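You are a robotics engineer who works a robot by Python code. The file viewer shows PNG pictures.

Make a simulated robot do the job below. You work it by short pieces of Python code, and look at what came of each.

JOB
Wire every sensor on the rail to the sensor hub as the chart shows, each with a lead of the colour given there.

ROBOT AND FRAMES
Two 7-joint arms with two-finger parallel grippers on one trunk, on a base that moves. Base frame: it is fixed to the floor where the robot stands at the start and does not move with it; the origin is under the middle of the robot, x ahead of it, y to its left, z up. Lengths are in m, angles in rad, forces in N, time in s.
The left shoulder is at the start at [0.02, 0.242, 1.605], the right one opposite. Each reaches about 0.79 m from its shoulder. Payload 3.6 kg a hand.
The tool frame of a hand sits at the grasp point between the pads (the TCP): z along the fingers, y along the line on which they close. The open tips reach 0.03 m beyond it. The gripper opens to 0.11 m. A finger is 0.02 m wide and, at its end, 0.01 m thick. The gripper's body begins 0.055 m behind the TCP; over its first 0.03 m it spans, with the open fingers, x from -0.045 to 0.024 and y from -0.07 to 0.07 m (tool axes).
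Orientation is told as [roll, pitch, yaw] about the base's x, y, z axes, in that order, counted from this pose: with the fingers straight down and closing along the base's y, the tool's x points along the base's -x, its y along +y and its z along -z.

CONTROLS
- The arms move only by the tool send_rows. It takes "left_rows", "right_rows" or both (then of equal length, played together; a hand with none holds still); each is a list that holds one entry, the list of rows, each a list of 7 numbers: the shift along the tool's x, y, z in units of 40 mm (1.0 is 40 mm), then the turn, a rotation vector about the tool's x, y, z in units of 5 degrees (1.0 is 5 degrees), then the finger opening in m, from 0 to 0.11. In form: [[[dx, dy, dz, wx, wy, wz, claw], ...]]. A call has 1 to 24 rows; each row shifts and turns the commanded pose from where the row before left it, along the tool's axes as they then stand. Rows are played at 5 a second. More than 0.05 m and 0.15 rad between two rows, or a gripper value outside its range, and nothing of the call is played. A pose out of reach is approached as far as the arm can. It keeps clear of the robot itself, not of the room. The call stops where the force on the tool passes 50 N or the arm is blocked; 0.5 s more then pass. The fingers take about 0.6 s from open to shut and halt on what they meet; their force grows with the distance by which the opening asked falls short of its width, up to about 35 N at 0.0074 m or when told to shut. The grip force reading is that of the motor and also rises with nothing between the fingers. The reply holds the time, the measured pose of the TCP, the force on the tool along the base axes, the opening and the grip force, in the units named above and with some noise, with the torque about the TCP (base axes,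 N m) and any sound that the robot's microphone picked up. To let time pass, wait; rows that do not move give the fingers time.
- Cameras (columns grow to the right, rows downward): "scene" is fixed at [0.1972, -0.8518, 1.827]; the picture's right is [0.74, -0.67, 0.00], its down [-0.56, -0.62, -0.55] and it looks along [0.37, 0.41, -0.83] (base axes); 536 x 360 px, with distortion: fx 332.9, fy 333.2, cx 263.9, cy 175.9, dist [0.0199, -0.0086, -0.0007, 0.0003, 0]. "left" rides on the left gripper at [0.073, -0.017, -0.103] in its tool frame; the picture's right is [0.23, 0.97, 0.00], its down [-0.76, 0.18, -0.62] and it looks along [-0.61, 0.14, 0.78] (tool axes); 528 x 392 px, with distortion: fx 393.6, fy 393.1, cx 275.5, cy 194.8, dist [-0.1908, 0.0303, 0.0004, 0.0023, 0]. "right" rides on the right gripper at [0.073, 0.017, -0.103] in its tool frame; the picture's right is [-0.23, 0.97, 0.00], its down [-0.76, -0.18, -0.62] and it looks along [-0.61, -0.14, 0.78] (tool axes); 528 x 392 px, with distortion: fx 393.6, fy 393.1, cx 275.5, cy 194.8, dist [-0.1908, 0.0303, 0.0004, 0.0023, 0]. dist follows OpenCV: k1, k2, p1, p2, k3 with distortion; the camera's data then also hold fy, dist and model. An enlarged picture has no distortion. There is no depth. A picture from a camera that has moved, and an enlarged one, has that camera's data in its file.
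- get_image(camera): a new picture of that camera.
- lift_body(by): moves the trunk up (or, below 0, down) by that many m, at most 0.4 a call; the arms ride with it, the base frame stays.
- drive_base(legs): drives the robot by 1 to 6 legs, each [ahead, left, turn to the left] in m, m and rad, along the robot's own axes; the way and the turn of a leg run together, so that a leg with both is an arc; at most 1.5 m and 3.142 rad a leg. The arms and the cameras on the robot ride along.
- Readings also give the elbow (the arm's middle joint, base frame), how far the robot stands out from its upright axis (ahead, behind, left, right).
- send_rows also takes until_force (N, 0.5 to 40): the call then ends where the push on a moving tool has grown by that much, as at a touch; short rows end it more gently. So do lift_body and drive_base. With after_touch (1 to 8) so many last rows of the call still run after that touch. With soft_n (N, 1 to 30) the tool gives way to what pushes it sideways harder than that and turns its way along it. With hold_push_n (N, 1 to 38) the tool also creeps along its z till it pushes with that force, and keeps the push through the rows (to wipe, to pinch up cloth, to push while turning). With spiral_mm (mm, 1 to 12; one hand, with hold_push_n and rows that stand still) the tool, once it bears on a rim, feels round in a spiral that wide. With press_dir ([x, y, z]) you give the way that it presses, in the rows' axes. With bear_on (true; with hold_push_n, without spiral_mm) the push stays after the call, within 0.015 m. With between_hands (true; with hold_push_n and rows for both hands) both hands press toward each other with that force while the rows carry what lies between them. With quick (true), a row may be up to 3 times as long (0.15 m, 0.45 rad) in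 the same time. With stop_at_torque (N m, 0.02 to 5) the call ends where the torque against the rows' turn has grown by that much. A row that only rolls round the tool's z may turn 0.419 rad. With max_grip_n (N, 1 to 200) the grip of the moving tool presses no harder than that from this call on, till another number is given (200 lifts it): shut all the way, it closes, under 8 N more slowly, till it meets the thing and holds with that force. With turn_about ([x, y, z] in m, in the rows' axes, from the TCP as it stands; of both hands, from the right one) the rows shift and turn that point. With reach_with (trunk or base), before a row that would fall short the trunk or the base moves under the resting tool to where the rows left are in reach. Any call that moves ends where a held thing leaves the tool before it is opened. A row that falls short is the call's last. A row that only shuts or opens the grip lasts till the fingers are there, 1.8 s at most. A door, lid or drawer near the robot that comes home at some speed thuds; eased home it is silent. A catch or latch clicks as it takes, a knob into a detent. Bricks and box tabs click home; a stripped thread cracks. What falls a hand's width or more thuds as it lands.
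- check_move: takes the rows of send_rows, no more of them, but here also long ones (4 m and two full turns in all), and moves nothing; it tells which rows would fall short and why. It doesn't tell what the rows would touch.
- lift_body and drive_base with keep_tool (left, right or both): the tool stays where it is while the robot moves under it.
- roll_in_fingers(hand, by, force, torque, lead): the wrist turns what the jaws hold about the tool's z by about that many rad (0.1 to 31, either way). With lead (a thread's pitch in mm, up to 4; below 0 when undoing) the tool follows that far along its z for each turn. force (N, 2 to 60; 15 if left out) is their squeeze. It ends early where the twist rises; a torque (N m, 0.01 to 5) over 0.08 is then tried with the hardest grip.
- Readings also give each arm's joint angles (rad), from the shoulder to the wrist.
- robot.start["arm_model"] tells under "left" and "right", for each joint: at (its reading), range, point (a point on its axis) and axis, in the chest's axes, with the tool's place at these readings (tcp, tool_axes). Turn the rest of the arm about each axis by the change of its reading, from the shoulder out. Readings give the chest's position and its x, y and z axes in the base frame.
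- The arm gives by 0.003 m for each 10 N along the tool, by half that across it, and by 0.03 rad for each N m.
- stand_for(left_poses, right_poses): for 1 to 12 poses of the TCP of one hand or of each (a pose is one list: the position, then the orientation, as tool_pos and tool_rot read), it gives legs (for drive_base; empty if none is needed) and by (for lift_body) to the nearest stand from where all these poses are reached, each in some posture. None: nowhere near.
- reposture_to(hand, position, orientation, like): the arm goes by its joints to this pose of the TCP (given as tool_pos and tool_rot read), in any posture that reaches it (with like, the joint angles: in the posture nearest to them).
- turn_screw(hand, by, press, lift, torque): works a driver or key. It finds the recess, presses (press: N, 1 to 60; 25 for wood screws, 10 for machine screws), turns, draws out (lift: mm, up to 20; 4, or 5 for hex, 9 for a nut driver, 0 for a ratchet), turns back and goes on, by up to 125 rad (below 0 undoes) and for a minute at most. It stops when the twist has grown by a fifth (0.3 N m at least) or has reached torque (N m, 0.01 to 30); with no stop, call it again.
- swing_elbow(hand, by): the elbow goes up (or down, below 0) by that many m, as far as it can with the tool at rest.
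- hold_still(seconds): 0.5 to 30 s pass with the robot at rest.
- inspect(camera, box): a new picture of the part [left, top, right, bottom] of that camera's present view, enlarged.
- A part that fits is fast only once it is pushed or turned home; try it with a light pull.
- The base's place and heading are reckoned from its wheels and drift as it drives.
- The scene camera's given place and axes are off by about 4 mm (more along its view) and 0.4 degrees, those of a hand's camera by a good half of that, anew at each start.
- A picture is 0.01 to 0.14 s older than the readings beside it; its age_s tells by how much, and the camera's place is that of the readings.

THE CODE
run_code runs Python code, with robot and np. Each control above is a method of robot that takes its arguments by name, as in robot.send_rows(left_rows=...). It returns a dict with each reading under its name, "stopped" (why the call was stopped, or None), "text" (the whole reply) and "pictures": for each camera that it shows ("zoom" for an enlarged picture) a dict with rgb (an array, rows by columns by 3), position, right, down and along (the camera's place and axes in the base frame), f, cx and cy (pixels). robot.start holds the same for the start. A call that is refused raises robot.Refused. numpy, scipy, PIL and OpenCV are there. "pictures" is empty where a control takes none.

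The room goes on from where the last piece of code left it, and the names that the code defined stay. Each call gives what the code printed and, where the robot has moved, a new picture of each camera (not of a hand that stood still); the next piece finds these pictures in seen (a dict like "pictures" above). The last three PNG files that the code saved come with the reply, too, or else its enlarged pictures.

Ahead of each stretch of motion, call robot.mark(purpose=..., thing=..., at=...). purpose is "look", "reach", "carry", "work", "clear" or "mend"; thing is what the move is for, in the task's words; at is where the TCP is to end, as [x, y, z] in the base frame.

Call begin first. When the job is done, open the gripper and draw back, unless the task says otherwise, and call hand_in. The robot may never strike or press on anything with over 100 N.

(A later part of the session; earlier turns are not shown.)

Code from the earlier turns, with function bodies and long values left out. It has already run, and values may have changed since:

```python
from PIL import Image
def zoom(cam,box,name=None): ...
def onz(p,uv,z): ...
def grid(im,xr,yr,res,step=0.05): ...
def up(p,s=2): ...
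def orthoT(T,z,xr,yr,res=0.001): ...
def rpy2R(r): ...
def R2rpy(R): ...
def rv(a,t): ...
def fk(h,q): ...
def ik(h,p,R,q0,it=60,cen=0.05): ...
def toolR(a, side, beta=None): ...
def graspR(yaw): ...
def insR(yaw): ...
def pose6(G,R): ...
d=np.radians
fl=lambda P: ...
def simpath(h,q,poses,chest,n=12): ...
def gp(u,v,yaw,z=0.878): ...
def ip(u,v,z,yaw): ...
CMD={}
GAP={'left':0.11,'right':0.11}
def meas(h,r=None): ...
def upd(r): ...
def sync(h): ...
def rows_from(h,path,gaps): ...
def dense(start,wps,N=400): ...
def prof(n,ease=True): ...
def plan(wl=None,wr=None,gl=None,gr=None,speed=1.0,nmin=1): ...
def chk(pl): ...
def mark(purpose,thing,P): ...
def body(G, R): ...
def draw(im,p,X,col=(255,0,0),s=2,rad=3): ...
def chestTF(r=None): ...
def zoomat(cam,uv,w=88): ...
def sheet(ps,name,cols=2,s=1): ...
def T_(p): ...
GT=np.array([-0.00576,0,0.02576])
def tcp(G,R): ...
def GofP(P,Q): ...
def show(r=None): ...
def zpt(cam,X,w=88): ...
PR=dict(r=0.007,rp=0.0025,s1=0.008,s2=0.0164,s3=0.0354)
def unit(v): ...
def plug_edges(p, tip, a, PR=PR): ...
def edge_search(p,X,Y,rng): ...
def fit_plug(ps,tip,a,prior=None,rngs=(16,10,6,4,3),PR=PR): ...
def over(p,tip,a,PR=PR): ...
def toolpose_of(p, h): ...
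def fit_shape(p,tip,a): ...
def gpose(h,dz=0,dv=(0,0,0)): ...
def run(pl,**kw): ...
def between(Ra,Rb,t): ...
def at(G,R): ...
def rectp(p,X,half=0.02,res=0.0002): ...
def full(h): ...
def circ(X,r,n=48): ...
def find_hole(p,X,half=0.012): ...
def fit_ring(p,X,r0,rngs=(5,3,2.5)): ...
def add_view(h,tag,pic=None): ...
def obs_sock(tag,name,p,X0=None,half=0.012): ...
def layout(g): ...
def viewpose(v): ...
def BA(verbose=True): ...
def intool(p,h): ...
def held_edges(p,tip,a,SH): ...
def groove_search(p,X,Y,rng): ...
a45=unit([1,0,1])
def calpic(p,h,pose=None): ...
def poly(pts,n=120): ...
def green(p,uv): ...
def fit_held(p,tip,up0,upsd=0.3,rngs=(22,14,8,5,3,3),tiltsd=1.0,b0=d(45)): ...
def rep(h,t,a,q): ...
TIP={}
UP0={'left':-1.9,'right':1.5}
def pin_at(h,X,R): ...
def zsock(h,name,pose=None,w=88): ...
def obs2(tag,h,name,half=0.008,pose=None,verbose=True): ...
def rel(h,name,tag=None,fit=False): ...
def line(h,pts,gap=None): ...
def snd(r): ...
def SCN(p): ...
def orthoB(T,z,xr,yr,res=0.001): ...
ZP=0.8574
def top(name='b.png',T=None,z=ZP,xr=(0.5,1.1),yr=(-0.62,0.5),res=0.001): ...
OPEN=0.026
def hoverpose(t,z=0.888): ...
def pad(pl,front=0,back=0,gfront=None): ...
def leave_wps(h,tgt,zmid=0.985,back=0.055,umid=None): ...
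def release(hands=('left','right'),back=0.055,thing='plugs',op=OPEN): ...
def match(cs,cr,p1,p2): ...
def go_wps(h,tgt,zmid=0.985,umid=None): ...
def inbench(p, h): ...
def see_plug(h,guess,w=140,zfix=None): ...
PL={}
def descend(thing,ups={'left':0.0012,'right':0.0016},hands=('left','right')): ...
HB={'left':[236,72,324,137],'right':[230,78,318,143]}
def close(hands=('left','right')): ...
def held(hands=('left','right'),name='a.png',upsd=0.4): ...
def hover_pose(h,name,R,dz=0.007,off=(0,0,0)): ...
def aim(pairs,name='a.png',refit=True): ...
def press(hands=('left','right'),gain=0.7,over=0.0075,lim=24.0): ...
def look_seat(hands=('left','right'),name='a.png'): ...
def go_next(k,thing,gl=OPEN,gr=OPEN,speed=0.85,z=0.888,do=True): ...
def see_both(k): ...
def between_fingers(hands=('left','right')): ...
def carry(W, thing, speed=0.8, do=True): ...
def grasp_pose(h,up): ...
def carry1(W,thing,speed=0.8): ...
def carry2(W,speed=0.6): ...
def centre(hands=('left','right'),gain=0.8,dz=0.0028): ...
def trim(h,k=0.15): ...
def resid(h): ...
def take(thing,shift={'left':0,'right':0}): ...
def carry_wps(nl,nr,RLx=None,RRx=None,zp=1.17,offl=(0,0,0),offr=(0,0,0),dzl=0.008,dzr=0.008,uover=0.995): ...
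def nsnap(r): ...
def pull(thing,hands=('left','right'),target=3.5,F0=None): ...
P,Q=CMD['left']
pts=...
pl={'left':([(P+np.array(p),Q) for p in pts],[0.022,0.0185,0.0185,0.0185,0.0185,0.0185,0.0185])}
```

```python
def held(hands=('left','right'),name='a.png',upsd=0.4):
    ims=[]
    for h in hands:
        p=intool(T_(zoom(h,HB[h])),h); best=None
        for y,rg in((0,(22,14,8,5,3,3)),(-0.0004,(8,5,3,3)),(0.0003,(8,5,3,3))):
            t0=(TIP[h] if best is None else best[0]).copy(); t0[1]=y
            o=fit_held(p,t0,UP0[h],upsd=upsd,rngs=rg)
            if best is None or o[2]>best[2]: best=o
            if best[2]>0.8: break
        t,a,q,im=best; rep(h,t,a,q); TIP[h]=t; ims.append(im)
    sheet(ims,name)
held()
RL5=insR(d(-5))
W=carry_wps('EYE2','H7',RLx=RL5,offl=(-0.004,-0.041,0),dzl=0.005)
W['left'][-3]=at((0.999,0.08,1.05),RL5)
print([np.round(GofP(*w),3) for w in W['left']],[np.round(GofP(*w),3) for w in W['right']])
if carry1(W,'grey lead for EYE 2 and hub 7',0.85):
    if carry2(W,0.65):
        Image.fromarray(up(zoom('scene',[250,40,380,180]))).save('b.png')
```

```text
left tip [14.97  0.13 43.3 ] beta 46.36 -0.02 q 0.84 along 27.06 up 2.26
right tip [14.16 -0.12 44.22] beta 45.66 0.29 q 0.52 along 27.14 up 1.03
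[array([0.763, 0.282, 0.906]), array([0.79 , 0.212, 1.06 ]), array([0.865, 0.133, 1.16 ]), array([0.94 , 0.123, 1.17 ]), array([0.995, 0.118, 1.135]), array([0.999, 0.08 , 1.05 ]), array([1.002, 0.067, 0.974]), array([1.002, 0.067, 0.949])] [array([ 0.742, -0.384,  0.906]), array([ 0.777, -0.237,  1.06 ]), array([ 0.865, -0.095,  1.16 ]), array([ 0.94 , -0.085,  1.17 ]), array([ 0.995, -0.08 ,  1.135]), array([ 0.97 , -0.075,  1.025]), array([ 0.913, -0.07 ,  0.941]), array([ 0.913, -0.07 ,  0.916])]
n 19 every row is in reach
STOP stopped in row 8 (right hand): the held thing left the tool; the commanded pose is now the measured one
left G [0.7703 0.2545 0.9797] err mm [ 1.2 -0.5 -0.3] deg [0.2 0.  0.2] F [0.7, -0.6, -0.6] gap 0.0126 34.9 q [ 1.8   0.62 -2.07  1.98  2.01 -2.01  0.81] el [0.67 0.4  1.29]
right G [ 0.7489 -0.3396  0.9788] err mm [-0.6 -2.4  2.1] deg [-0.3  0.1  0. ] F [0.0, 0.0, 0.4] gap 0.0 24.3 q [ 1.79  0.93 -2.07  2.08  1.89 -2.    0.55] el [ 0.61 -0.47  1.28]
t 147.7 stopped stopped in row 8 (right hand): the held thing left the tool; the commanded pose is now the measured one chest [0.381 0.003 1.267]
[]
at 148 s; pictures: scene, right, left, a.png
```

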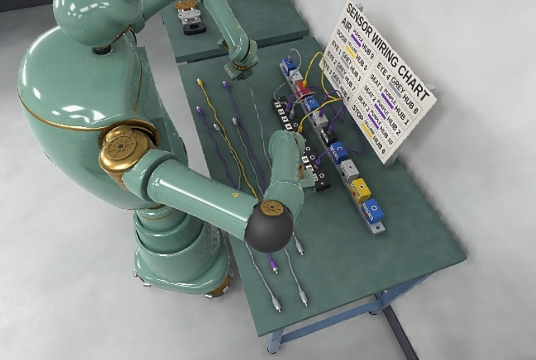

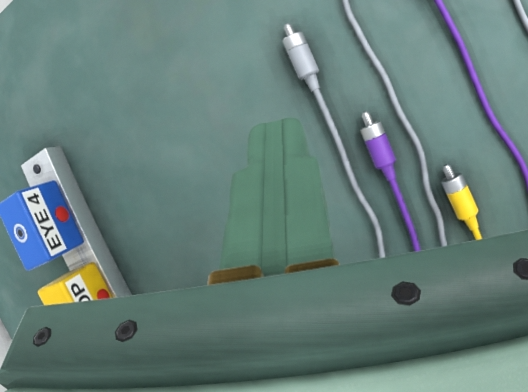

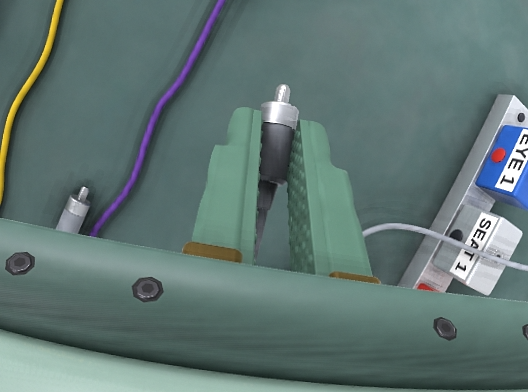

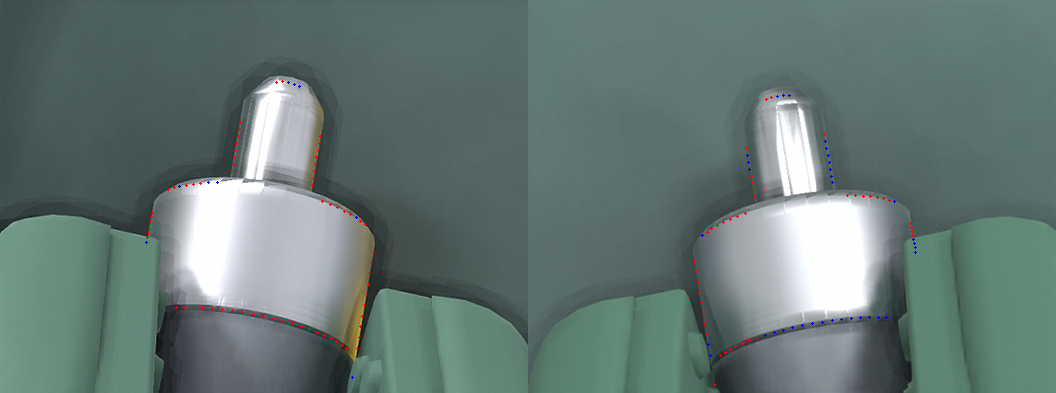

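```python
GAP['right']=0.0
fR=calpic(full('right'),'right'); t0=onz(fR,(288,24),ZP); t1=onz(fR,(311,80),ZP); print(t0,t1)
zr=calpic(T_(zoomat('right',(300,55),110)),'right')
t,a,q=fit_plug([zr],t0,t0-t1,prior=lambda t,a:[a[2]*100,(t[2]-ZP)*500],PR=PR); print(t,a,q)
fallen=(t[0],t[1],np.degrees(np.arctan2(a[1],a[0]))); print(fallen, np.linalg.norm(t-GofP(*CMD['left'])))
Image.fromarray(grid(orthoB([fR],ZP,(0.6,0.9),(-0.55,-0.25),0.0005),(0.6,0.9),(-0.55,-0.25),0.0005)).save('c.png')
```

```text
[ 0.7437 -0.4162  0.8574] [ 0.7457 -0.3749  0.8574]
[ 0.7441 -0.416   0.8571] [-0.0196 -0.9998 -0.0091] [0.94]
(np.float64(0.7441395588953155), np.float64(-0.4159902670223016), np.float64(-91.12219906334883)) 0.6824493187759021
at 148 s; pictures: c.png
```

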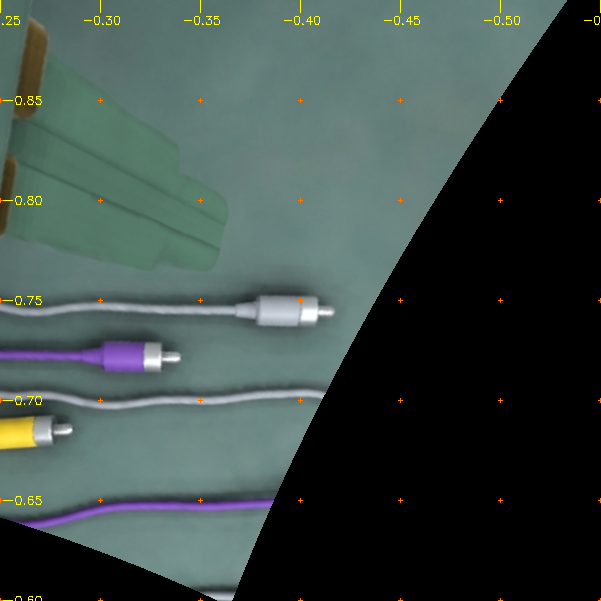

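```python
tgt=hoverpose(fallen,0.885); P,Q=CMD['right']
pl=pad(plan(None,[at(GofP(*tgt)+[0,0.005,0.035],between(Q,tgt[1],0.9)),tgt],None,OPEN,speed=0.7),back=1); r=chk(pl)
mark('mend','slipped plug of the grey lead',tgt[0]); r=run(pl); show()
trim('right'); t,a,im=see_plug('right',fallen); PL['right']=(t+resid('right')*[0.8,0.8,0.3],a)
def descend(thing,ups={'left':0.003,'right':0.003},hands=('left','right'),purpose='reach'):
    W={h:None for h in CMD}
    for h in hands:
        P,Q=grasp_pose(h,ups[h]); W[h]=[(P+[0,0,0.013],Q),(P,Q)]
    mark(purpose,thing,W[hands[0]][-1][0])
    r=run(pad(plan(W['left'],W['right'],nmin=7),back=2),until_force=12.0); show(); return r
r=descend('slipped plug of the grey lead',hands=('right',),purpose='mend'); between_fingers(('right',)); print(r.get('right_mean force'))
```

```text
n 8 every row is in reach
left G [0.7697 0.2548 0.9799] err mm [ 0.5 -0.1 -0.1] deg [ 0.1 -0.1  0.2] F [-0.9, 0.0, 0.9] gap 0.0126 34.6 q [ 1.8   0.62 -2.07  1.98  2.01 -2.01  0.81] el [0.67 0.4  1.29]
right G [ 0.7448 -0.3926  0.8855] err mm [ 0.1 -3.1  0.5] deg [-0.1 -0.   0.1] F [0.6, -0.1, 0.2] gap 0.0259 0.0 q [ 1.54  0.77 -2.2   1.82  1.69 -2.05  0.39] el [ 0.63 -0.44  1.22]
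t 150.2 stopped None chest [0.381 0.003 1.267]
right tip [ 0.7421 -0.4137  0.8573] yaw -91.2 [0.9]
left G [0.7697 0.2548 0.9799] err mm [ 0.5 -0.1 -0.1] deg [ 0.1 -0.1  0.2] F [-0.1, 0.1, 0.6] gap 0.0126 35.2 q [ 1.8   0.62 -2.07  1.98  2.01 -2.01  0.81] el [0.67 0.4  1.29]
right G [ 0.7428 -0.3901  0.8573] err mm [-0.2 -1.3  2.8] deg [-0.2 -0.1  0.2] F [0.2, 0.4, -0.2] gap 0.0259 0.2 q [ 1.47  0.74 -2.19  1.76  1.63 -2.    0.38] el [ 0.63 -0.43  1.2 ]
t 152.2 stopped None chest [0.381 0.003 1.267]
right tip [13.88  0.29 43.67] beta 44.95 0.07 q [0.95] along 26.55 up 1.23
[-0.61, 0.12, -0.15]
at 152 s; pictures: scene, right, a.png
```

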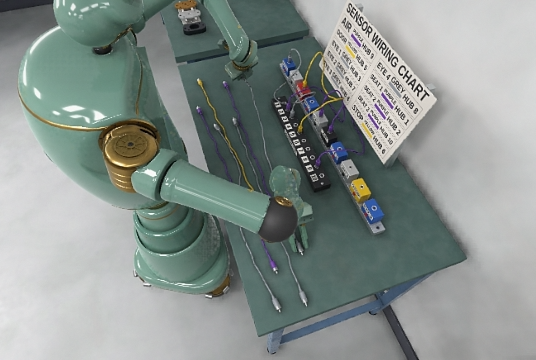

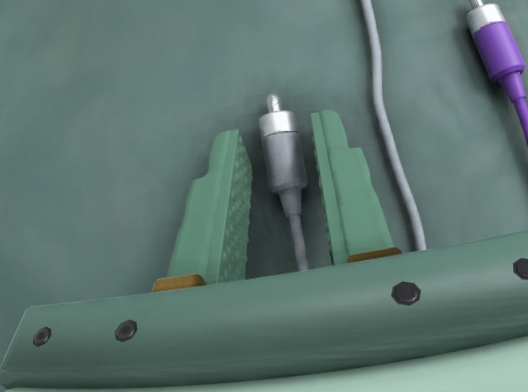

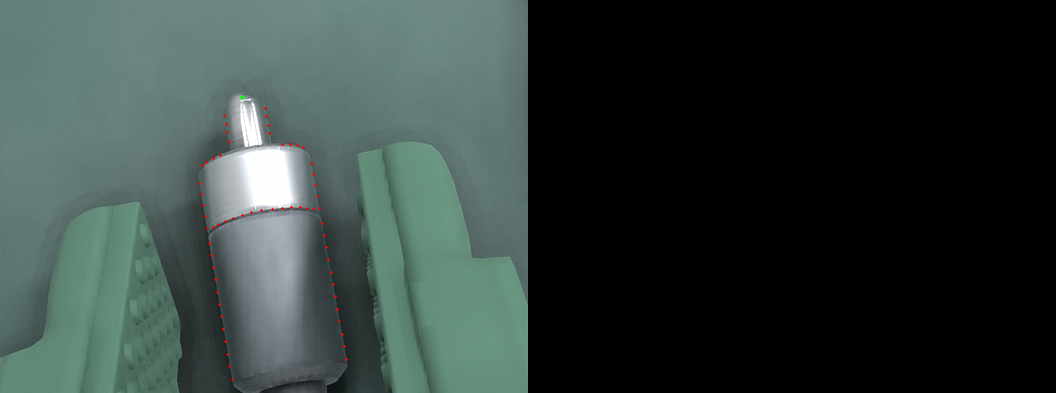

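```python
r=run(line('right',[[0,0,-z] for z in(0.0013,0.0026,0.0026,0.0026)]),until_force=12); print(r.get('right_mean force')); between_fingers(('right',))
close(('right',)); held(name='b.png'); show()
```

```text
[-0.14, 1.18, 4.7]
right tip [14.25  0.68 43.28] beta 44.94 0.09 q [0.95] along 26.53 up 1.76
[(0.0127, 35.6)]
left tip [14.55  0.39 43.65] beta 45.55 0.35 q 0.68 along 27.01 up 1.71
right tip [14.03 -0.13 42.96] beta 45.13 0.08 q 0.79 along 26.16 up 1.83
left G [0.7694 0.2551 0.9798] err mm [ 0.3  0.2 -0.2] deg [ 0.1 -0.1  0.2] F [-0.2, -0.5, 0.2] gap 0.0126 34.7 q [ 1.8   0.62 -2.07  1.98  2.01 -2.01  0.81] el [0.67 0.4  1.29]
right G [ 0.7419 -0.3895  0.8557] err mm [-1.2 -0.7  3.7] deg [-0.3 -0.   0.3] F [0.6, 1.1, 4.3] gap 0.0127 35.6 q [ 1.47  0.73 -2.19  1.75  1.63 -2.    0.38] el [ 0.63 -0.43  1.2 ]
t 154.2 stopped None chest [0.38  0.004 1.267]
at 154 s; pictures: scene, right, a.png, b.png
```

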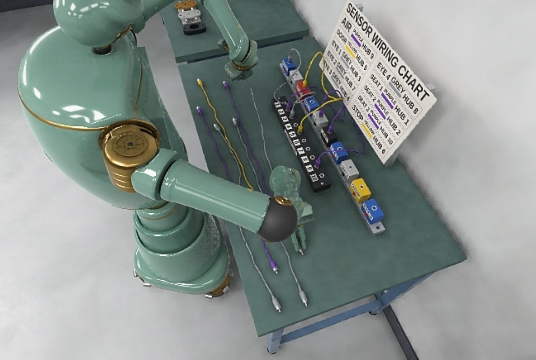

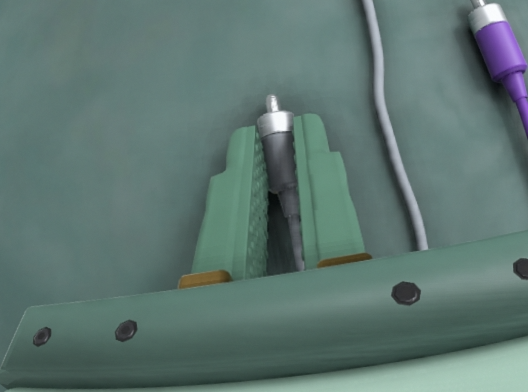

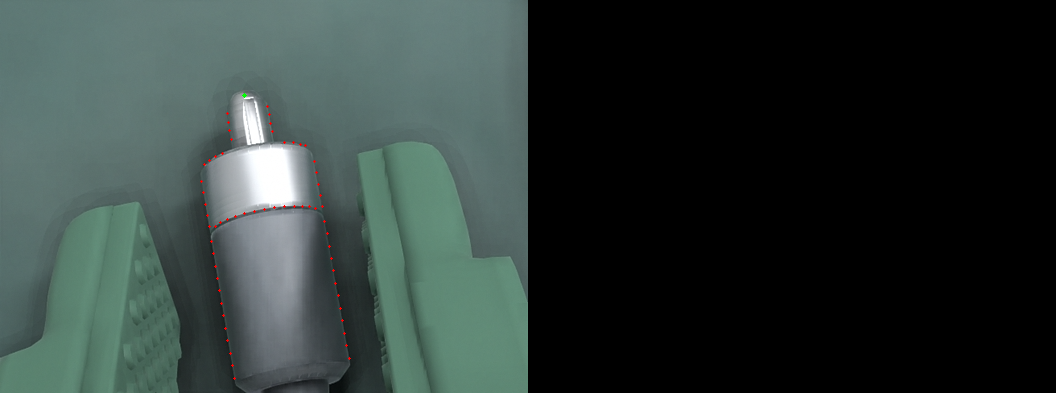

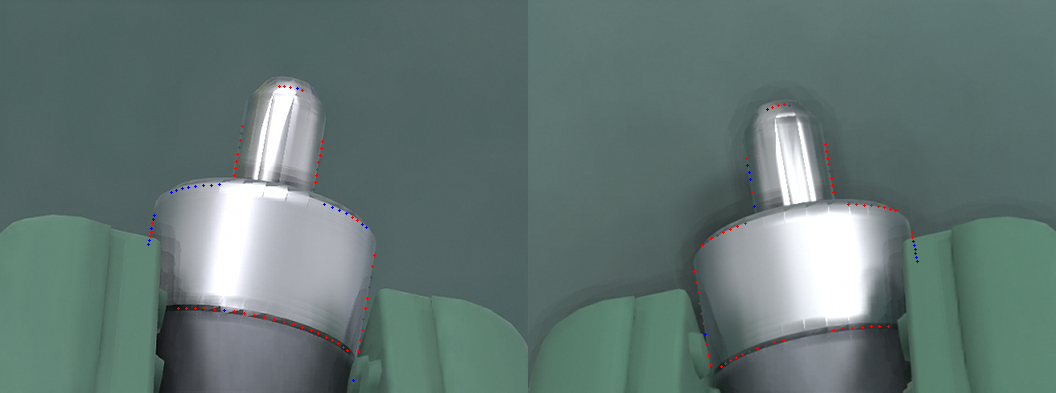

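```python
W=carry_wps('EYE2','H7',RLx=RL5,offl=(-0.004,-0.041,0),dzl=0.005)
W['left'][-3]=at((0.999,0.08,1.05),RL5)
P,Q=CMD['left']; g=GofP(P,Q)
W['left'][0]=at(g+[0.005,-0.015,0.025],between(Q,RL5,0.12)); W['left'][1]=at((0.80,0.2,1.07),between(Q,RL5,0.45))
if carry1(W,'grey lead for EYE 2 and hub 7',0.8):
    if carry2(W,0.65):
        Image.fromarray(up(zoom('scene',[250,40,380,180]))).save('b.png')
```

```text
n 18 every row is in reach
left G [0.8679 0.1338 1.158 ] err mm [ 2.9  0.9 -2. ] deg [ 0.4 -0.1 -0. ] F [0.6, 0.0, 0.6] gap 0.0126 35.0 q [ 1.98  0.7  -1.75  2.13  1.56 -1.6   1.81] el [0.65 0.42 1.34]
right G [ 0.8633 -0.0958  1.1598] err mm [-1.7 -0.5 -0.1] deg [-0.2 -0.1  0.4] F [-0.7, -0.4, 0.7] gap 0.0127 35.0 q [ 1.87  0.74 -1.62  2.08  1.6  -1.4   1.31] el [ 0.64 -0.43  1.32]
t 158.4 stopped None chest [0.381 0.003 1.267]
[]
n 19 every row is in reach
left G [1.002  0.0678 0.9472] err mm [ 1.   1.3 -2. ] deg [ 0.6 -0.   0.3] F [0.7, 0.5, -0.8] gap 0.0125 34.6 q [ 1.44  0.3  -1.82  1.36  0.9  -1.12  1.73] el [0.7  0.31 1.2 ]
right G [ 0.9117 -0.0704  0.9157] err mm [-1.7 -1.1  0.5] deg [-0.1 -0.   0.4] F [0.3, 0.1, -0.6] gap 0.0127 34.7 q [ 1.24  0.58 -1.68  1.73  0.68 -0.97  1.41] el [ 0.65 -0.38  1.15]
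t 162.6 stopped None chest [0.381 0.003 1.268]
[]
at 163 s; pictures: scene, right, left, b.png
```

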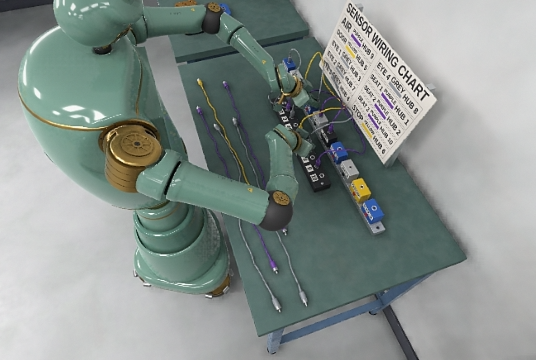

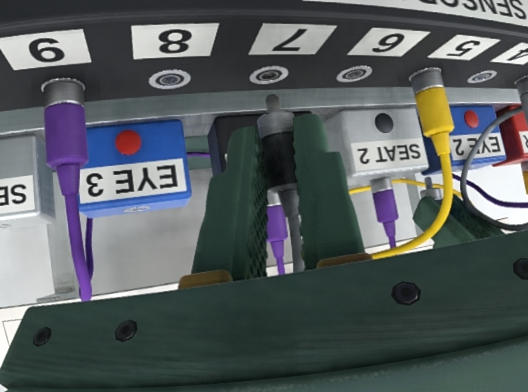

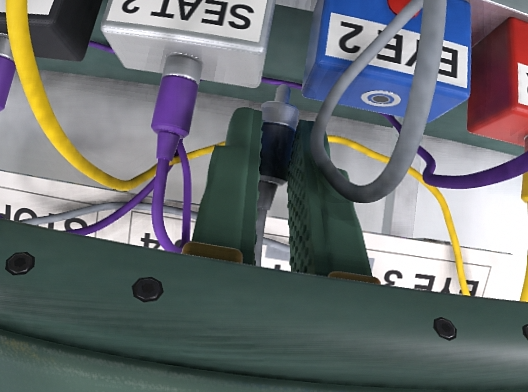

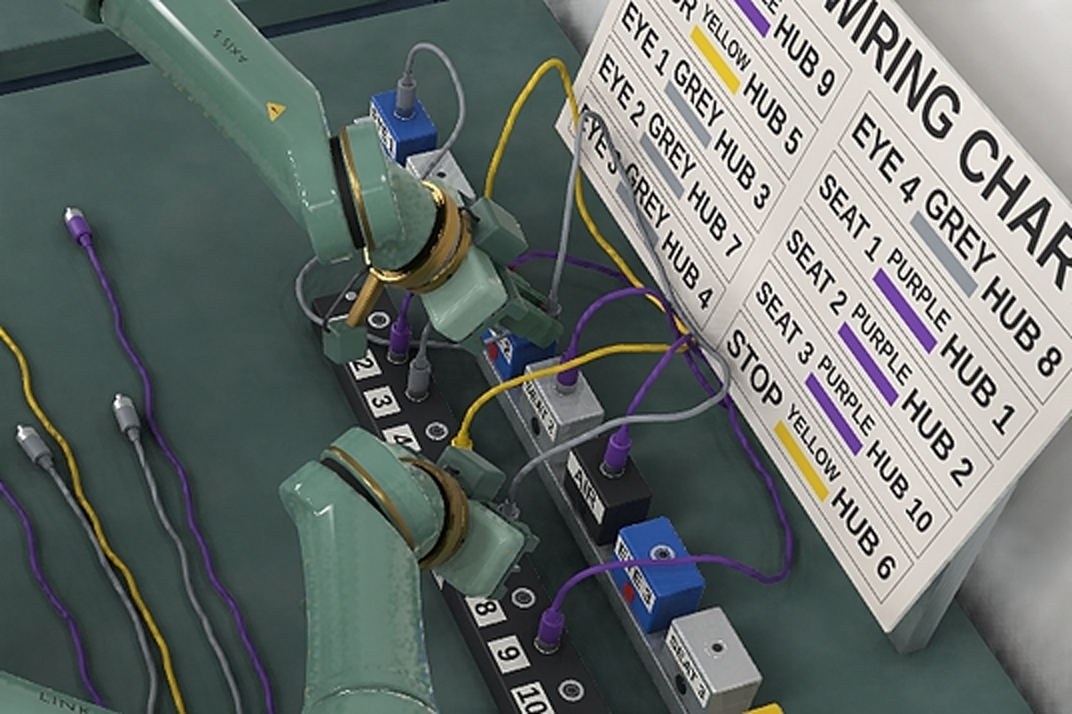

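```python
tg=hover_pose('left','EYE2',RL5,0.008); P,Q=CMD['left']; dl=tg[0]-P
pl=line('left',[dl*[f,f,0]+[0,0,dl[2]*min(1,f*3)] for f in(0.15,0.38,0.62,0.82,0.94,1,1)])
mark('carry','grey lead for EYE 2',tg[0]); r=run(pl,until_force=8); show()
aim([('left','EYE2'),('right','H7')])
Image.fromarray(up(zoom('scene',[250,40,380,180]))).save('b.png')
```

```text
left G [1.0072 0.1091 0.951 ] err mm [ 2.2  1.5 -1.2] deg [ 0.6 -0.   0.3] F [-0.3, 0.9, 0.4] gap 0.0125 34.9 q [ 1.45  0.41 -1.81  1.41  0.89 -1.07  1.67] el [0.69 0.34 1.2 ]
right G [ 0.9118 -0.0705  0.9158] err mm [-1.6 -1.2  0.6] deg [-0.1 -0.   0.4] F [-0.6, -0.3, 0.2] gap 0.0127 34.8 q [ 1.24  0.58 -1.68  1.73  0.68 -0.97  1.41] el [ 0.65 -0.38  1.15]
t 165.0 stopped None chest [0.381 0.003 1.268]
left tip [14.18  0.4  43.51] beta 45.28 0.14 q 0.47 along 26.65 up 1.55
left EYE2 socket - pin mm [-2.97 -1.21 -6.58] q 0.85 0.85 | by readings [-2.6 -1.4 -6.2] | by cmd [-0.  0. -8.]
right tip [14.1  -0.24 42.91] beta 45.34 -0.31 q 0.59 along 26.17 up 1.91
right H7 socket - pin mm [ 1.82  1.01 -9.82] q 0.85 0.9 | by readings [ 1.9  1.4 -9.1] | by cmd [ 0. -0. -8.]
at 165 s; pictures: scene, left, a.png, b.png
```

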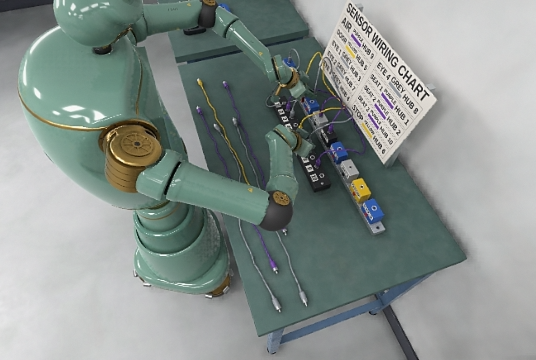

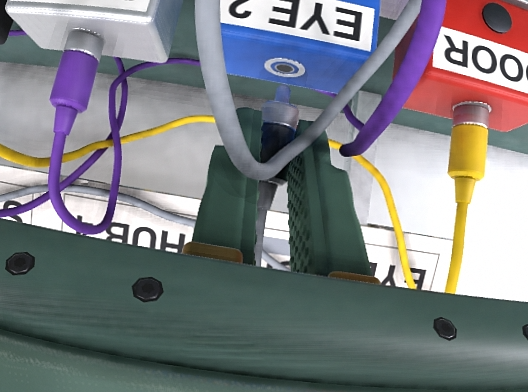

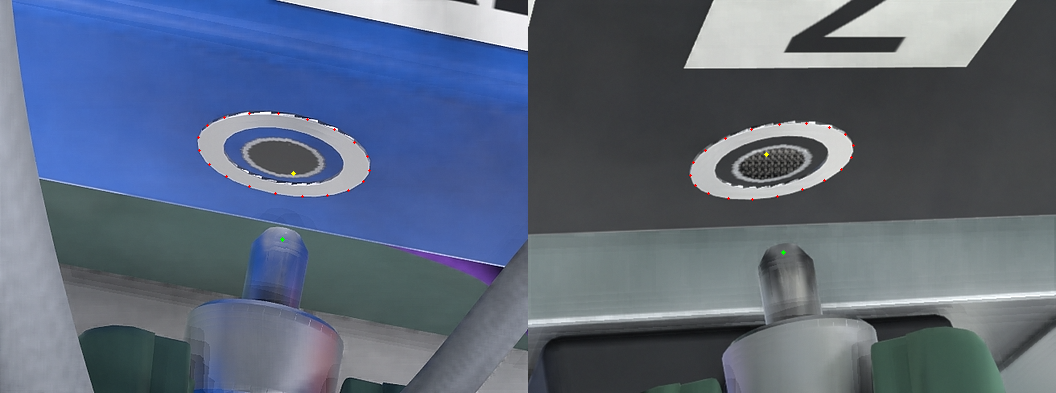

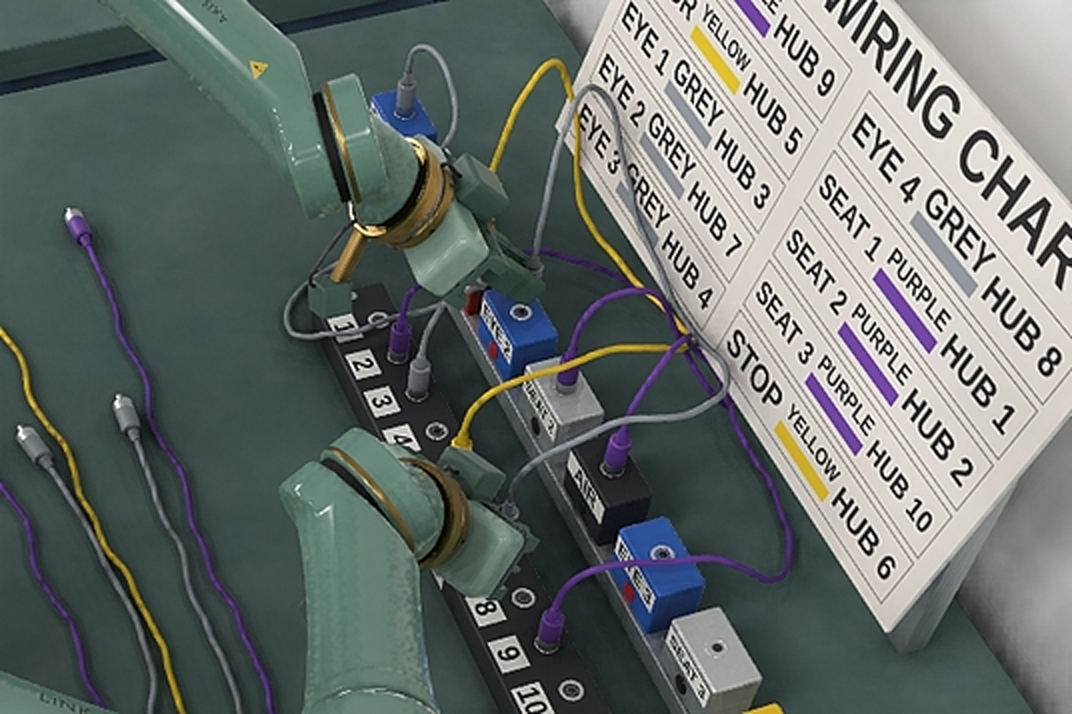

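```python
mark('work','plugs into EYE 2 and hub 7',CMD['left'][0]-[0,0,0.016])
centre(gain=0.6); aim([('left','EYE2'),('right','H7')],refit=False)
```

```text
left G [1.0049 0.1082 0.9459] err mm [ 1.7  1.4 -2.4] deg [0.6 0.1 0.3] F [0.7, 0.9, -0.1] gap 0.0125 34.9 q [ 1.44  0.41 -1.81  1.41  0.87 -1.07  1.68] el [0.69 0.34 1.2 ]
right G [ 0.9131 -0.0707  0.9093] err mm [-1.4 -2.   1.2] deg [-0.1 -0.   0.4] F [0.7, -0.7, -0.8] gap 0.0127 34.8 q [ 1.23  0.57 -1.68  1.71  0.67 -0.96  1.4 ] el [ 0.65 -0.39  1.15]
t 166.3 stopped None chest [0.381 0.003 1.268]
left EYE2 socket - pin mm [-0.6  -1.18 -2.95] q 0.76 0.85 | by readings [-0.5 -0.4 -2.6] | by cmd [ 1.8  0.7 -4.2]
right H7 socket - pin mm [ 0.81  1.39 -3.2 ] q 0.76 0.86 | by readings [ 0.3  0.8 -2.5] | by cmd [-1.1 -0.6 -1. ]
at 166 s; pictures: scene, right, left, a.png
```

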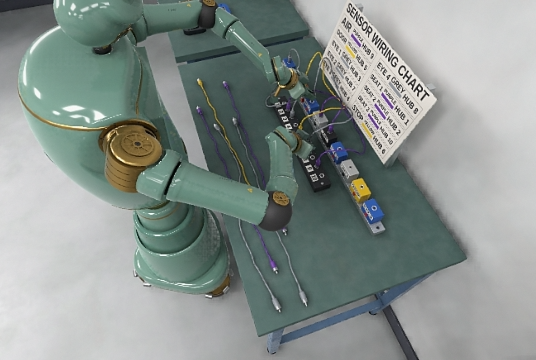

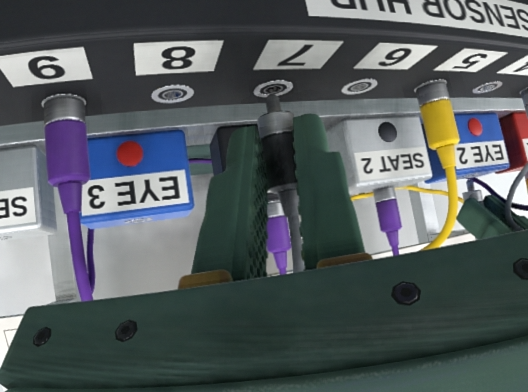

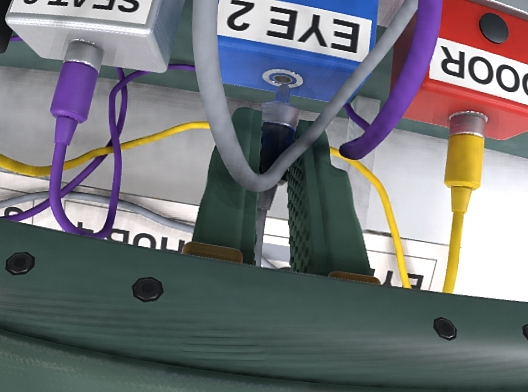

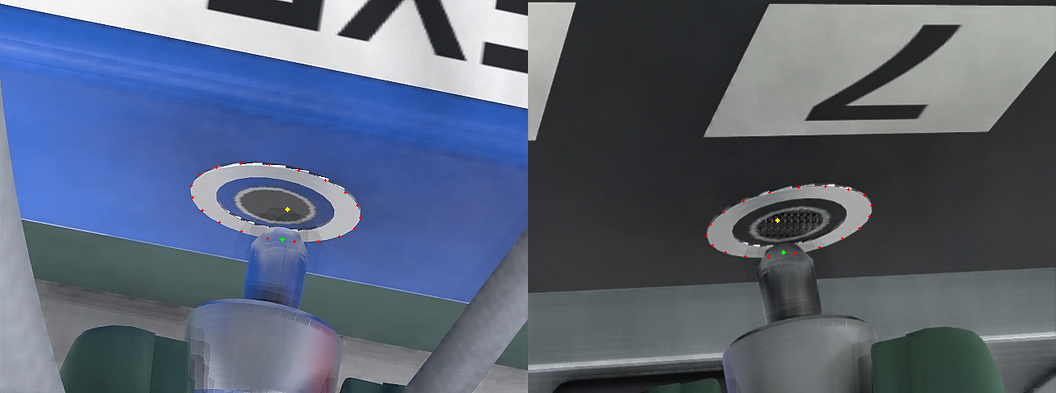

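```python
r=press(gain=0.7,over=0.007); look_seat(name='b.png'); ok=False
if nsnap(r)==2:
    ok=pull('plugs in EYE 2 and hub 7',target=3.0); look_seat()
```

```text
left G [1.0031 0.1084 0.9349] err mm [0.2 2.3 5.2] deg [ 0.4 -0.6  0.4] F [-1.3, 3.0, 13.2] gap 0.0125 35.3 q [ 1.43  0.39 -1.83  1.38  0.83 -1.04  1.71] el [0.69 0.34 1.19]
right G [ 0.9128 -0.0693  0.8968] err mm [-2.5 -1.6  7.5] deg [ 0.1 -0.8  0.2] F [-3.3, -1.6, 12.5] gap 0.0127 34.7 q [ 1.19  0.56 -1.67  1.68  0.62 -0.93  1.41] el [ 0.65 -0.38  1.14]
t 168.6 stopped None chest [0.379 0.002 1.268]
['heard: snap, snap']
left pull [1.09, 1.76, -6.83] rise mm 0.7
right pull [-5.71, -0.29, -0.19] rise mm 1.3
left pull [0.17, 3.09, -7.13] rise mm 0.8
right pull [-3.89, 0.31, -5.29] rise mm 1.5
[] holds True
at 171 s; pictures: scene, right, left, b.png, a.png
```

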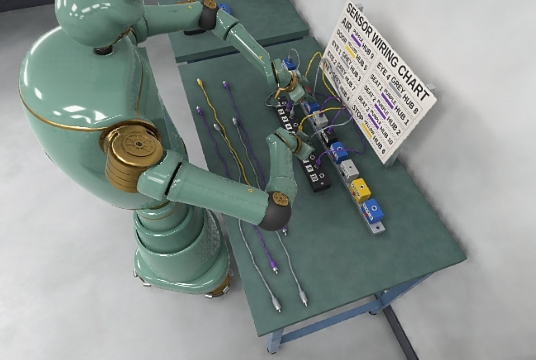

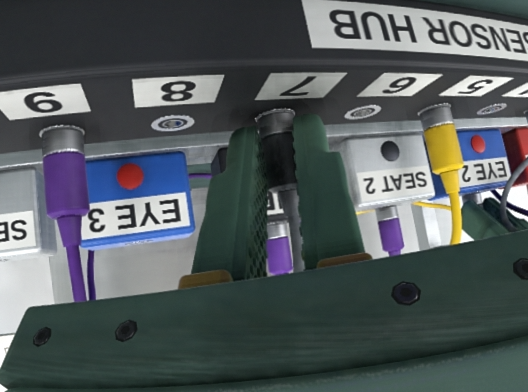

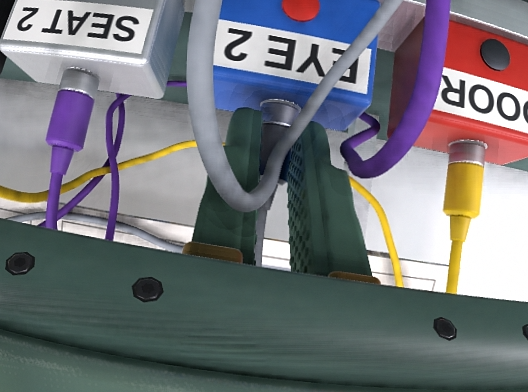

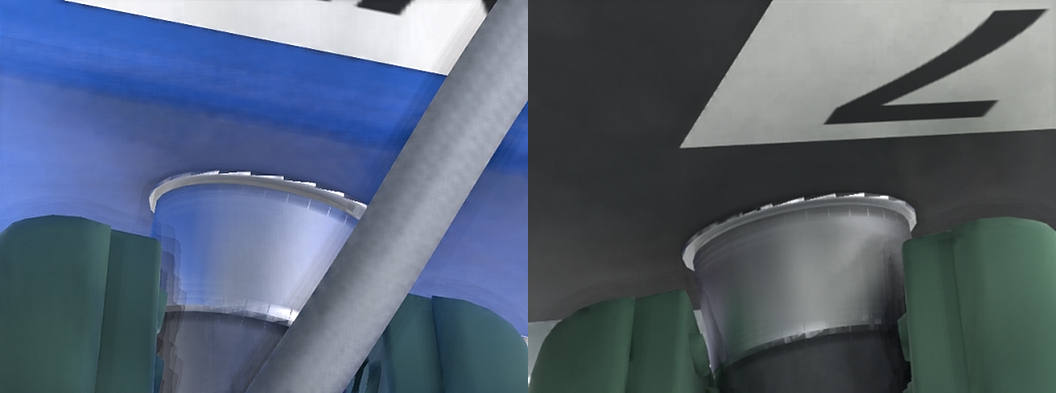

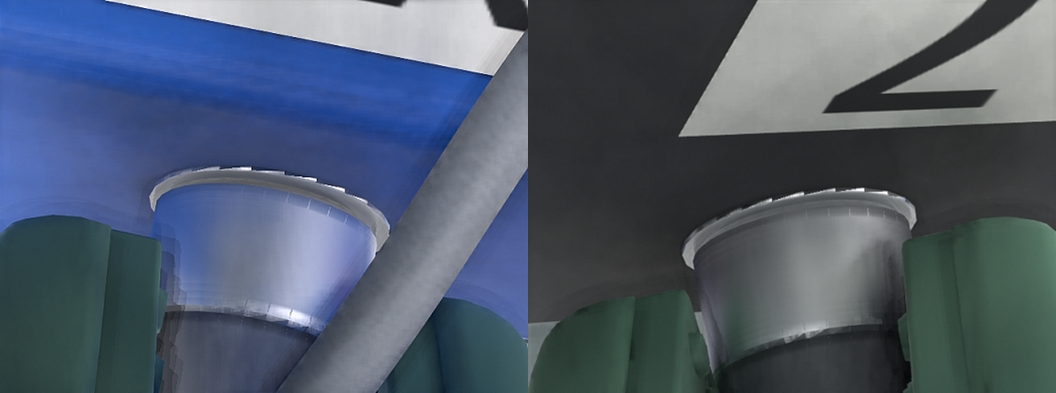

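```python
release(thing='plugs in EYE 2 and hub 7',back=0.065)
Rel={h:full(h) for h in CMD}
Image.fromarray(up(zoom('scene',[250,40,380,180]))).save('b.png')
```

```text
left G [0.9584 0.1116 0.984 ] err mm [ 1.4  1.6 -0.9] deg [0.3 0.2 0.3] F [-0.2, -0.2, -0.3] gap 0.0269 0.0 q [ 1.5   0.52 -1.79  1.7   0.93 -1.27  1.82] el [0.68 0.37 1.21]
right G [ 0.8713 -0.0876  0.947 ] err mm [-2.1 -0.4  1.2] deg [-0.   0.   0.3] F [0.0, -0.1, 0.1] gap 0.0257 0.0 q [ 1.24  0.71 -1.64  1.97  0.72 -1.12  1.47] el [ 0.63 -0.42  1.16]
t 174.0 stopped None chest [0.38  0.002 1.266]
[]
at 174 s; pictures: scene, right, left, b.png
```

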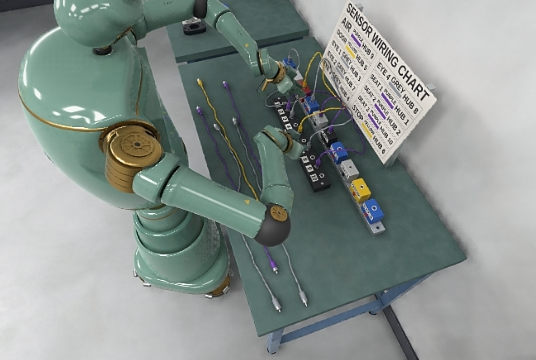

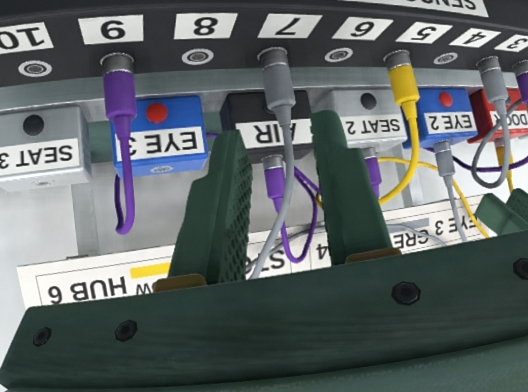

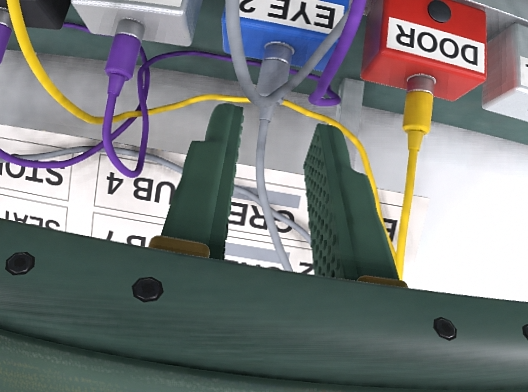

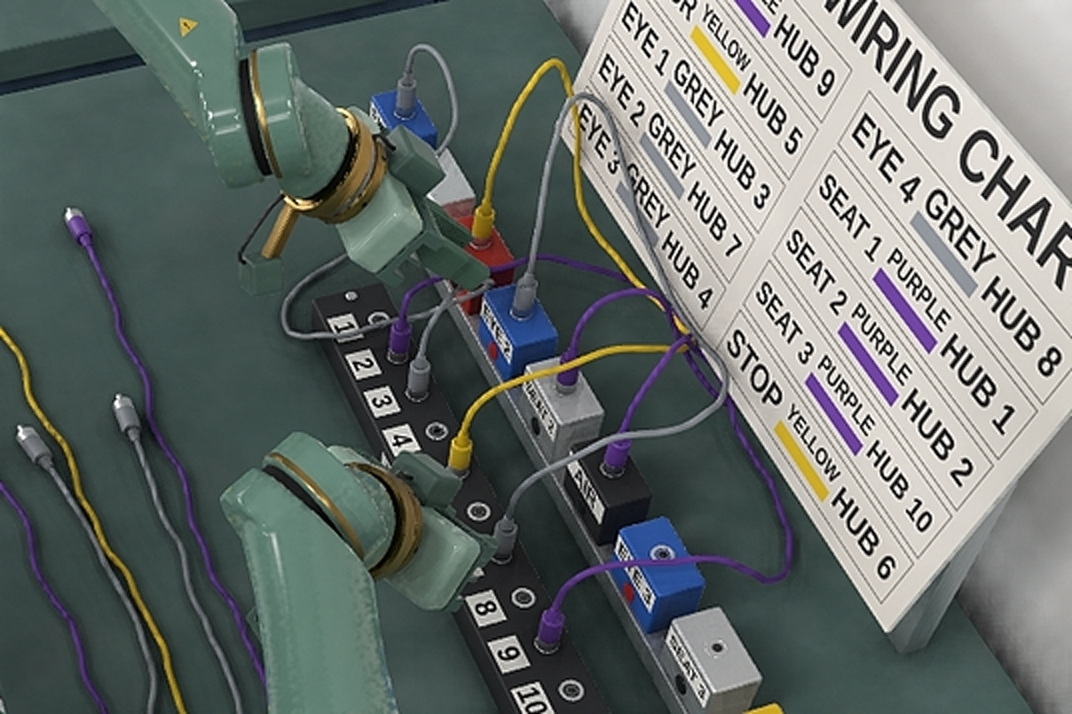

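```python
pl=go_next(6,'third purple lead',gr=0.021)
fR=inbench(full('right'),'right')
Image.fromarray(grid(orthoB([fR],0.853,(0.64,0.80),(-0.40,-0.24),0.0003),(0.64,0.80),(-0.40,-0.24),0.0003,0.02)).save('c.png')
Image.fromarray(up(zoom('scene',[255,45,345,135]))).save('b.png')
```

```text
n 21 every row is in reach
left G [0.7326 0.3715 0.8894] err mm [ 0.1 -0.2  1.3] deg [0.4 0.2 0. ] F [-0.7, -0.5, 0.5] gap 0.0269 0.0 q [ 1.55  0.73 -2.21  1.89  1.75 -2.12  0.5 ] el [0.64 0.43 1.23]
right G [ 0.7187 -0.3146  0.8876] err mm [-1.8  0.1 -0.5] deg [-0.4  0.2  0.4] F [0.4, 0.1, 1.0] gap 0.0207 0.1 q [ 1.57  0.56 -2.25  1.9   1.89 -2.13  0.66] el [ 0.67 -0.39  1.22]
t 178.4 stopped None chest [0.38  0.004 1.267]
[]
left tip [0.7296 0.3953 0.8576] yaw 93.0 [0.98]
right tip [ 0.7202 -0.3395  0.8567] yaw -91.5 [0.92]
at 178 s; pictures: scene, right, left, a.png, c.png, b.png
```

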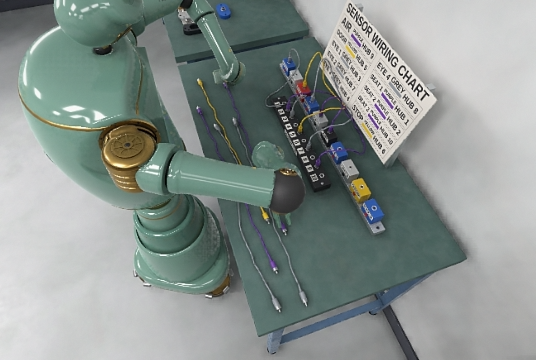

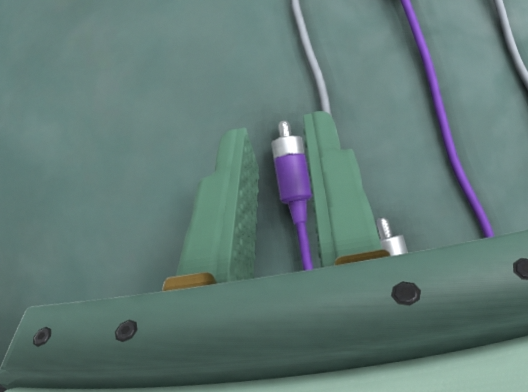

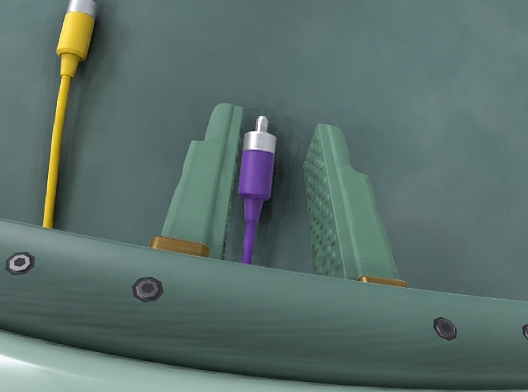

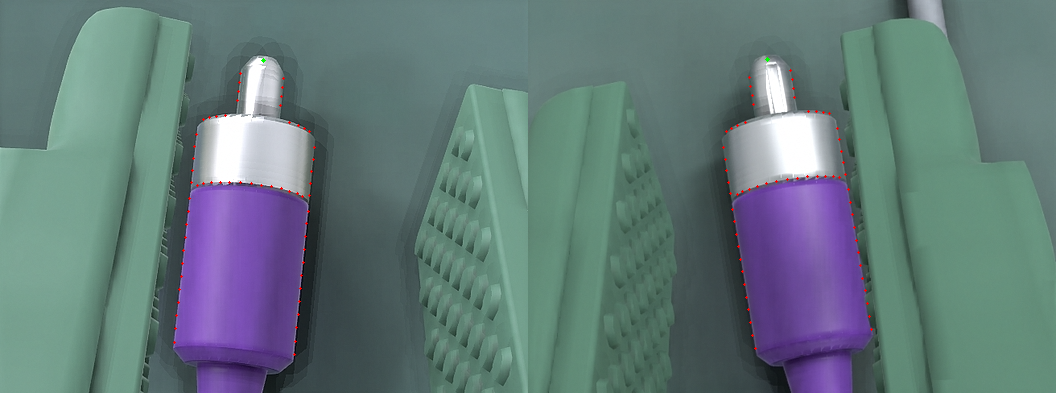

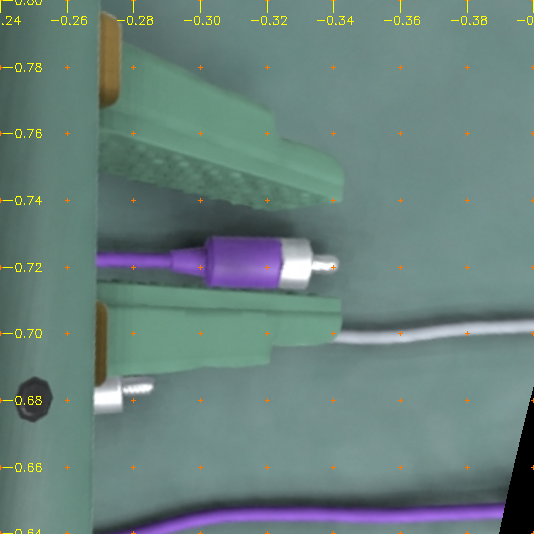

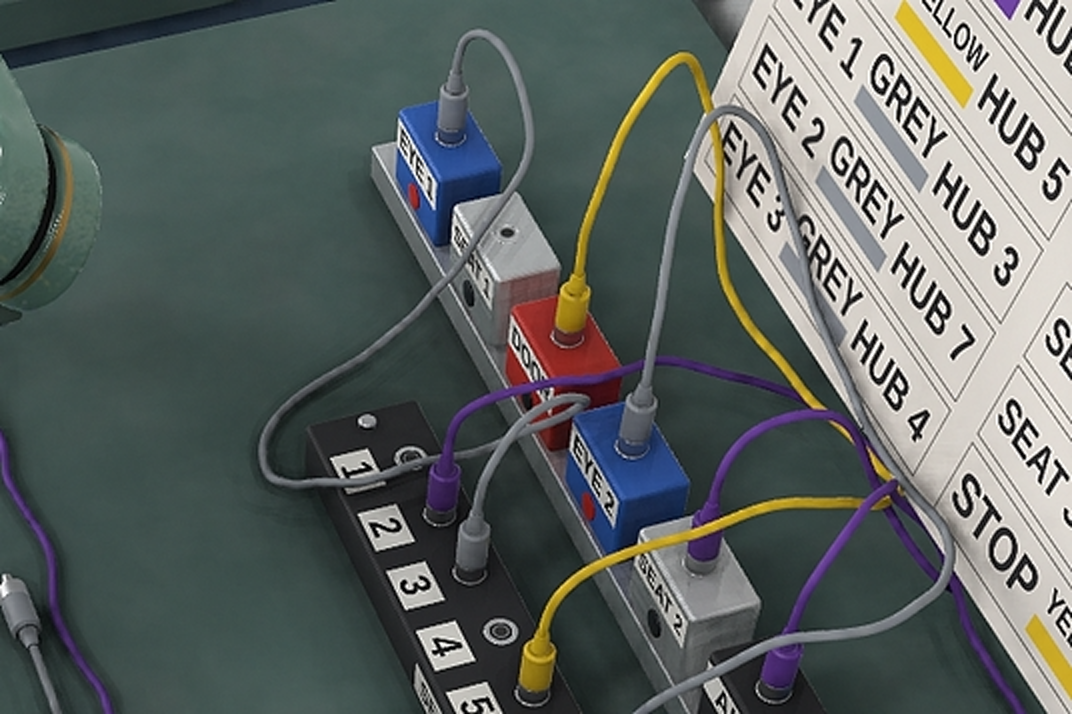

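```python
def take(thing,push={'left':0,'right':0},ups={'left':0.0038,'right':0.0048}):
    W={}
    for h in CMD:
        e=resid(h); PL[h]=(PL[h][0]+e*[0.6,0.8,0.3],PL[h][1]); P,Q=grasp_pose(h,ups[h]); s=np.array([push[h],0,0]) if np.isscalar(push[h]) else np.array(push[h],float)
        W[h]=[(P+[0,0,0.017],Q),(P+s+[0,0,0.008],Q),(P+s,Q)]
    mark('reach',thing,W['left'][-1][0])
    r=run(pad(plan(W['left'],W['right'],nmin=8),back=2),until_force=15.0); show(); print([r.get(h+'_mean force') for h in CMD]); between_fingers()
    al={h:(TIP[h]-GT)@a45*1000 for h in CMD}
    ok=all(1.2<UP0[h]<3.5 for h in CMD) and 24.5<al['left']<28 and 25<al['right']<29.5
    if ok: close(); held(name='b.png')
    return ok
print(take('third purple lead',{'left':0,'right':0.004}))
```

```text
left G [0.7319 0.3707 0.8561] err mm [0.4 1.6 2. ] deg [ 0.5  0.1 -0.2] F [-0.2, 1.8, 4.1] gap 0.0268 0.0 q [ 1.47  0.68 -2.2   1.77  1.72 -2.05  0.5 ] el [0.65 0.42 1.2 ]
right G [ 0.7244 -0.3126  0.8558] err mm [-0.1 -0.5  3.8] deg [-0.1  0.   0.4] F [-1.7, 0.3, 8.8] gap 0.0207 0.6 q [ 1.48  0.53 -2.23  1.78  1.82 -2.07  0.61] el [ 0.67 -0.38  1.2 ]
t 180.7 stopped None chest [0.379 0.002 1.267]
[[1.26, 0.52, 3.23], [-1.85, -0.68, 8.49]]
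left tip [13.85 -0.63 41.92] beta 44.94 -0.09 q [0.97] along 25.29 up 2.44
right tip [13.63  1.42 45.3 ] beta 44.97 -0.42 q [0.97] along 27.53 up -0.11
False
at 181 s; pictures: scene, right, left, a.png
```

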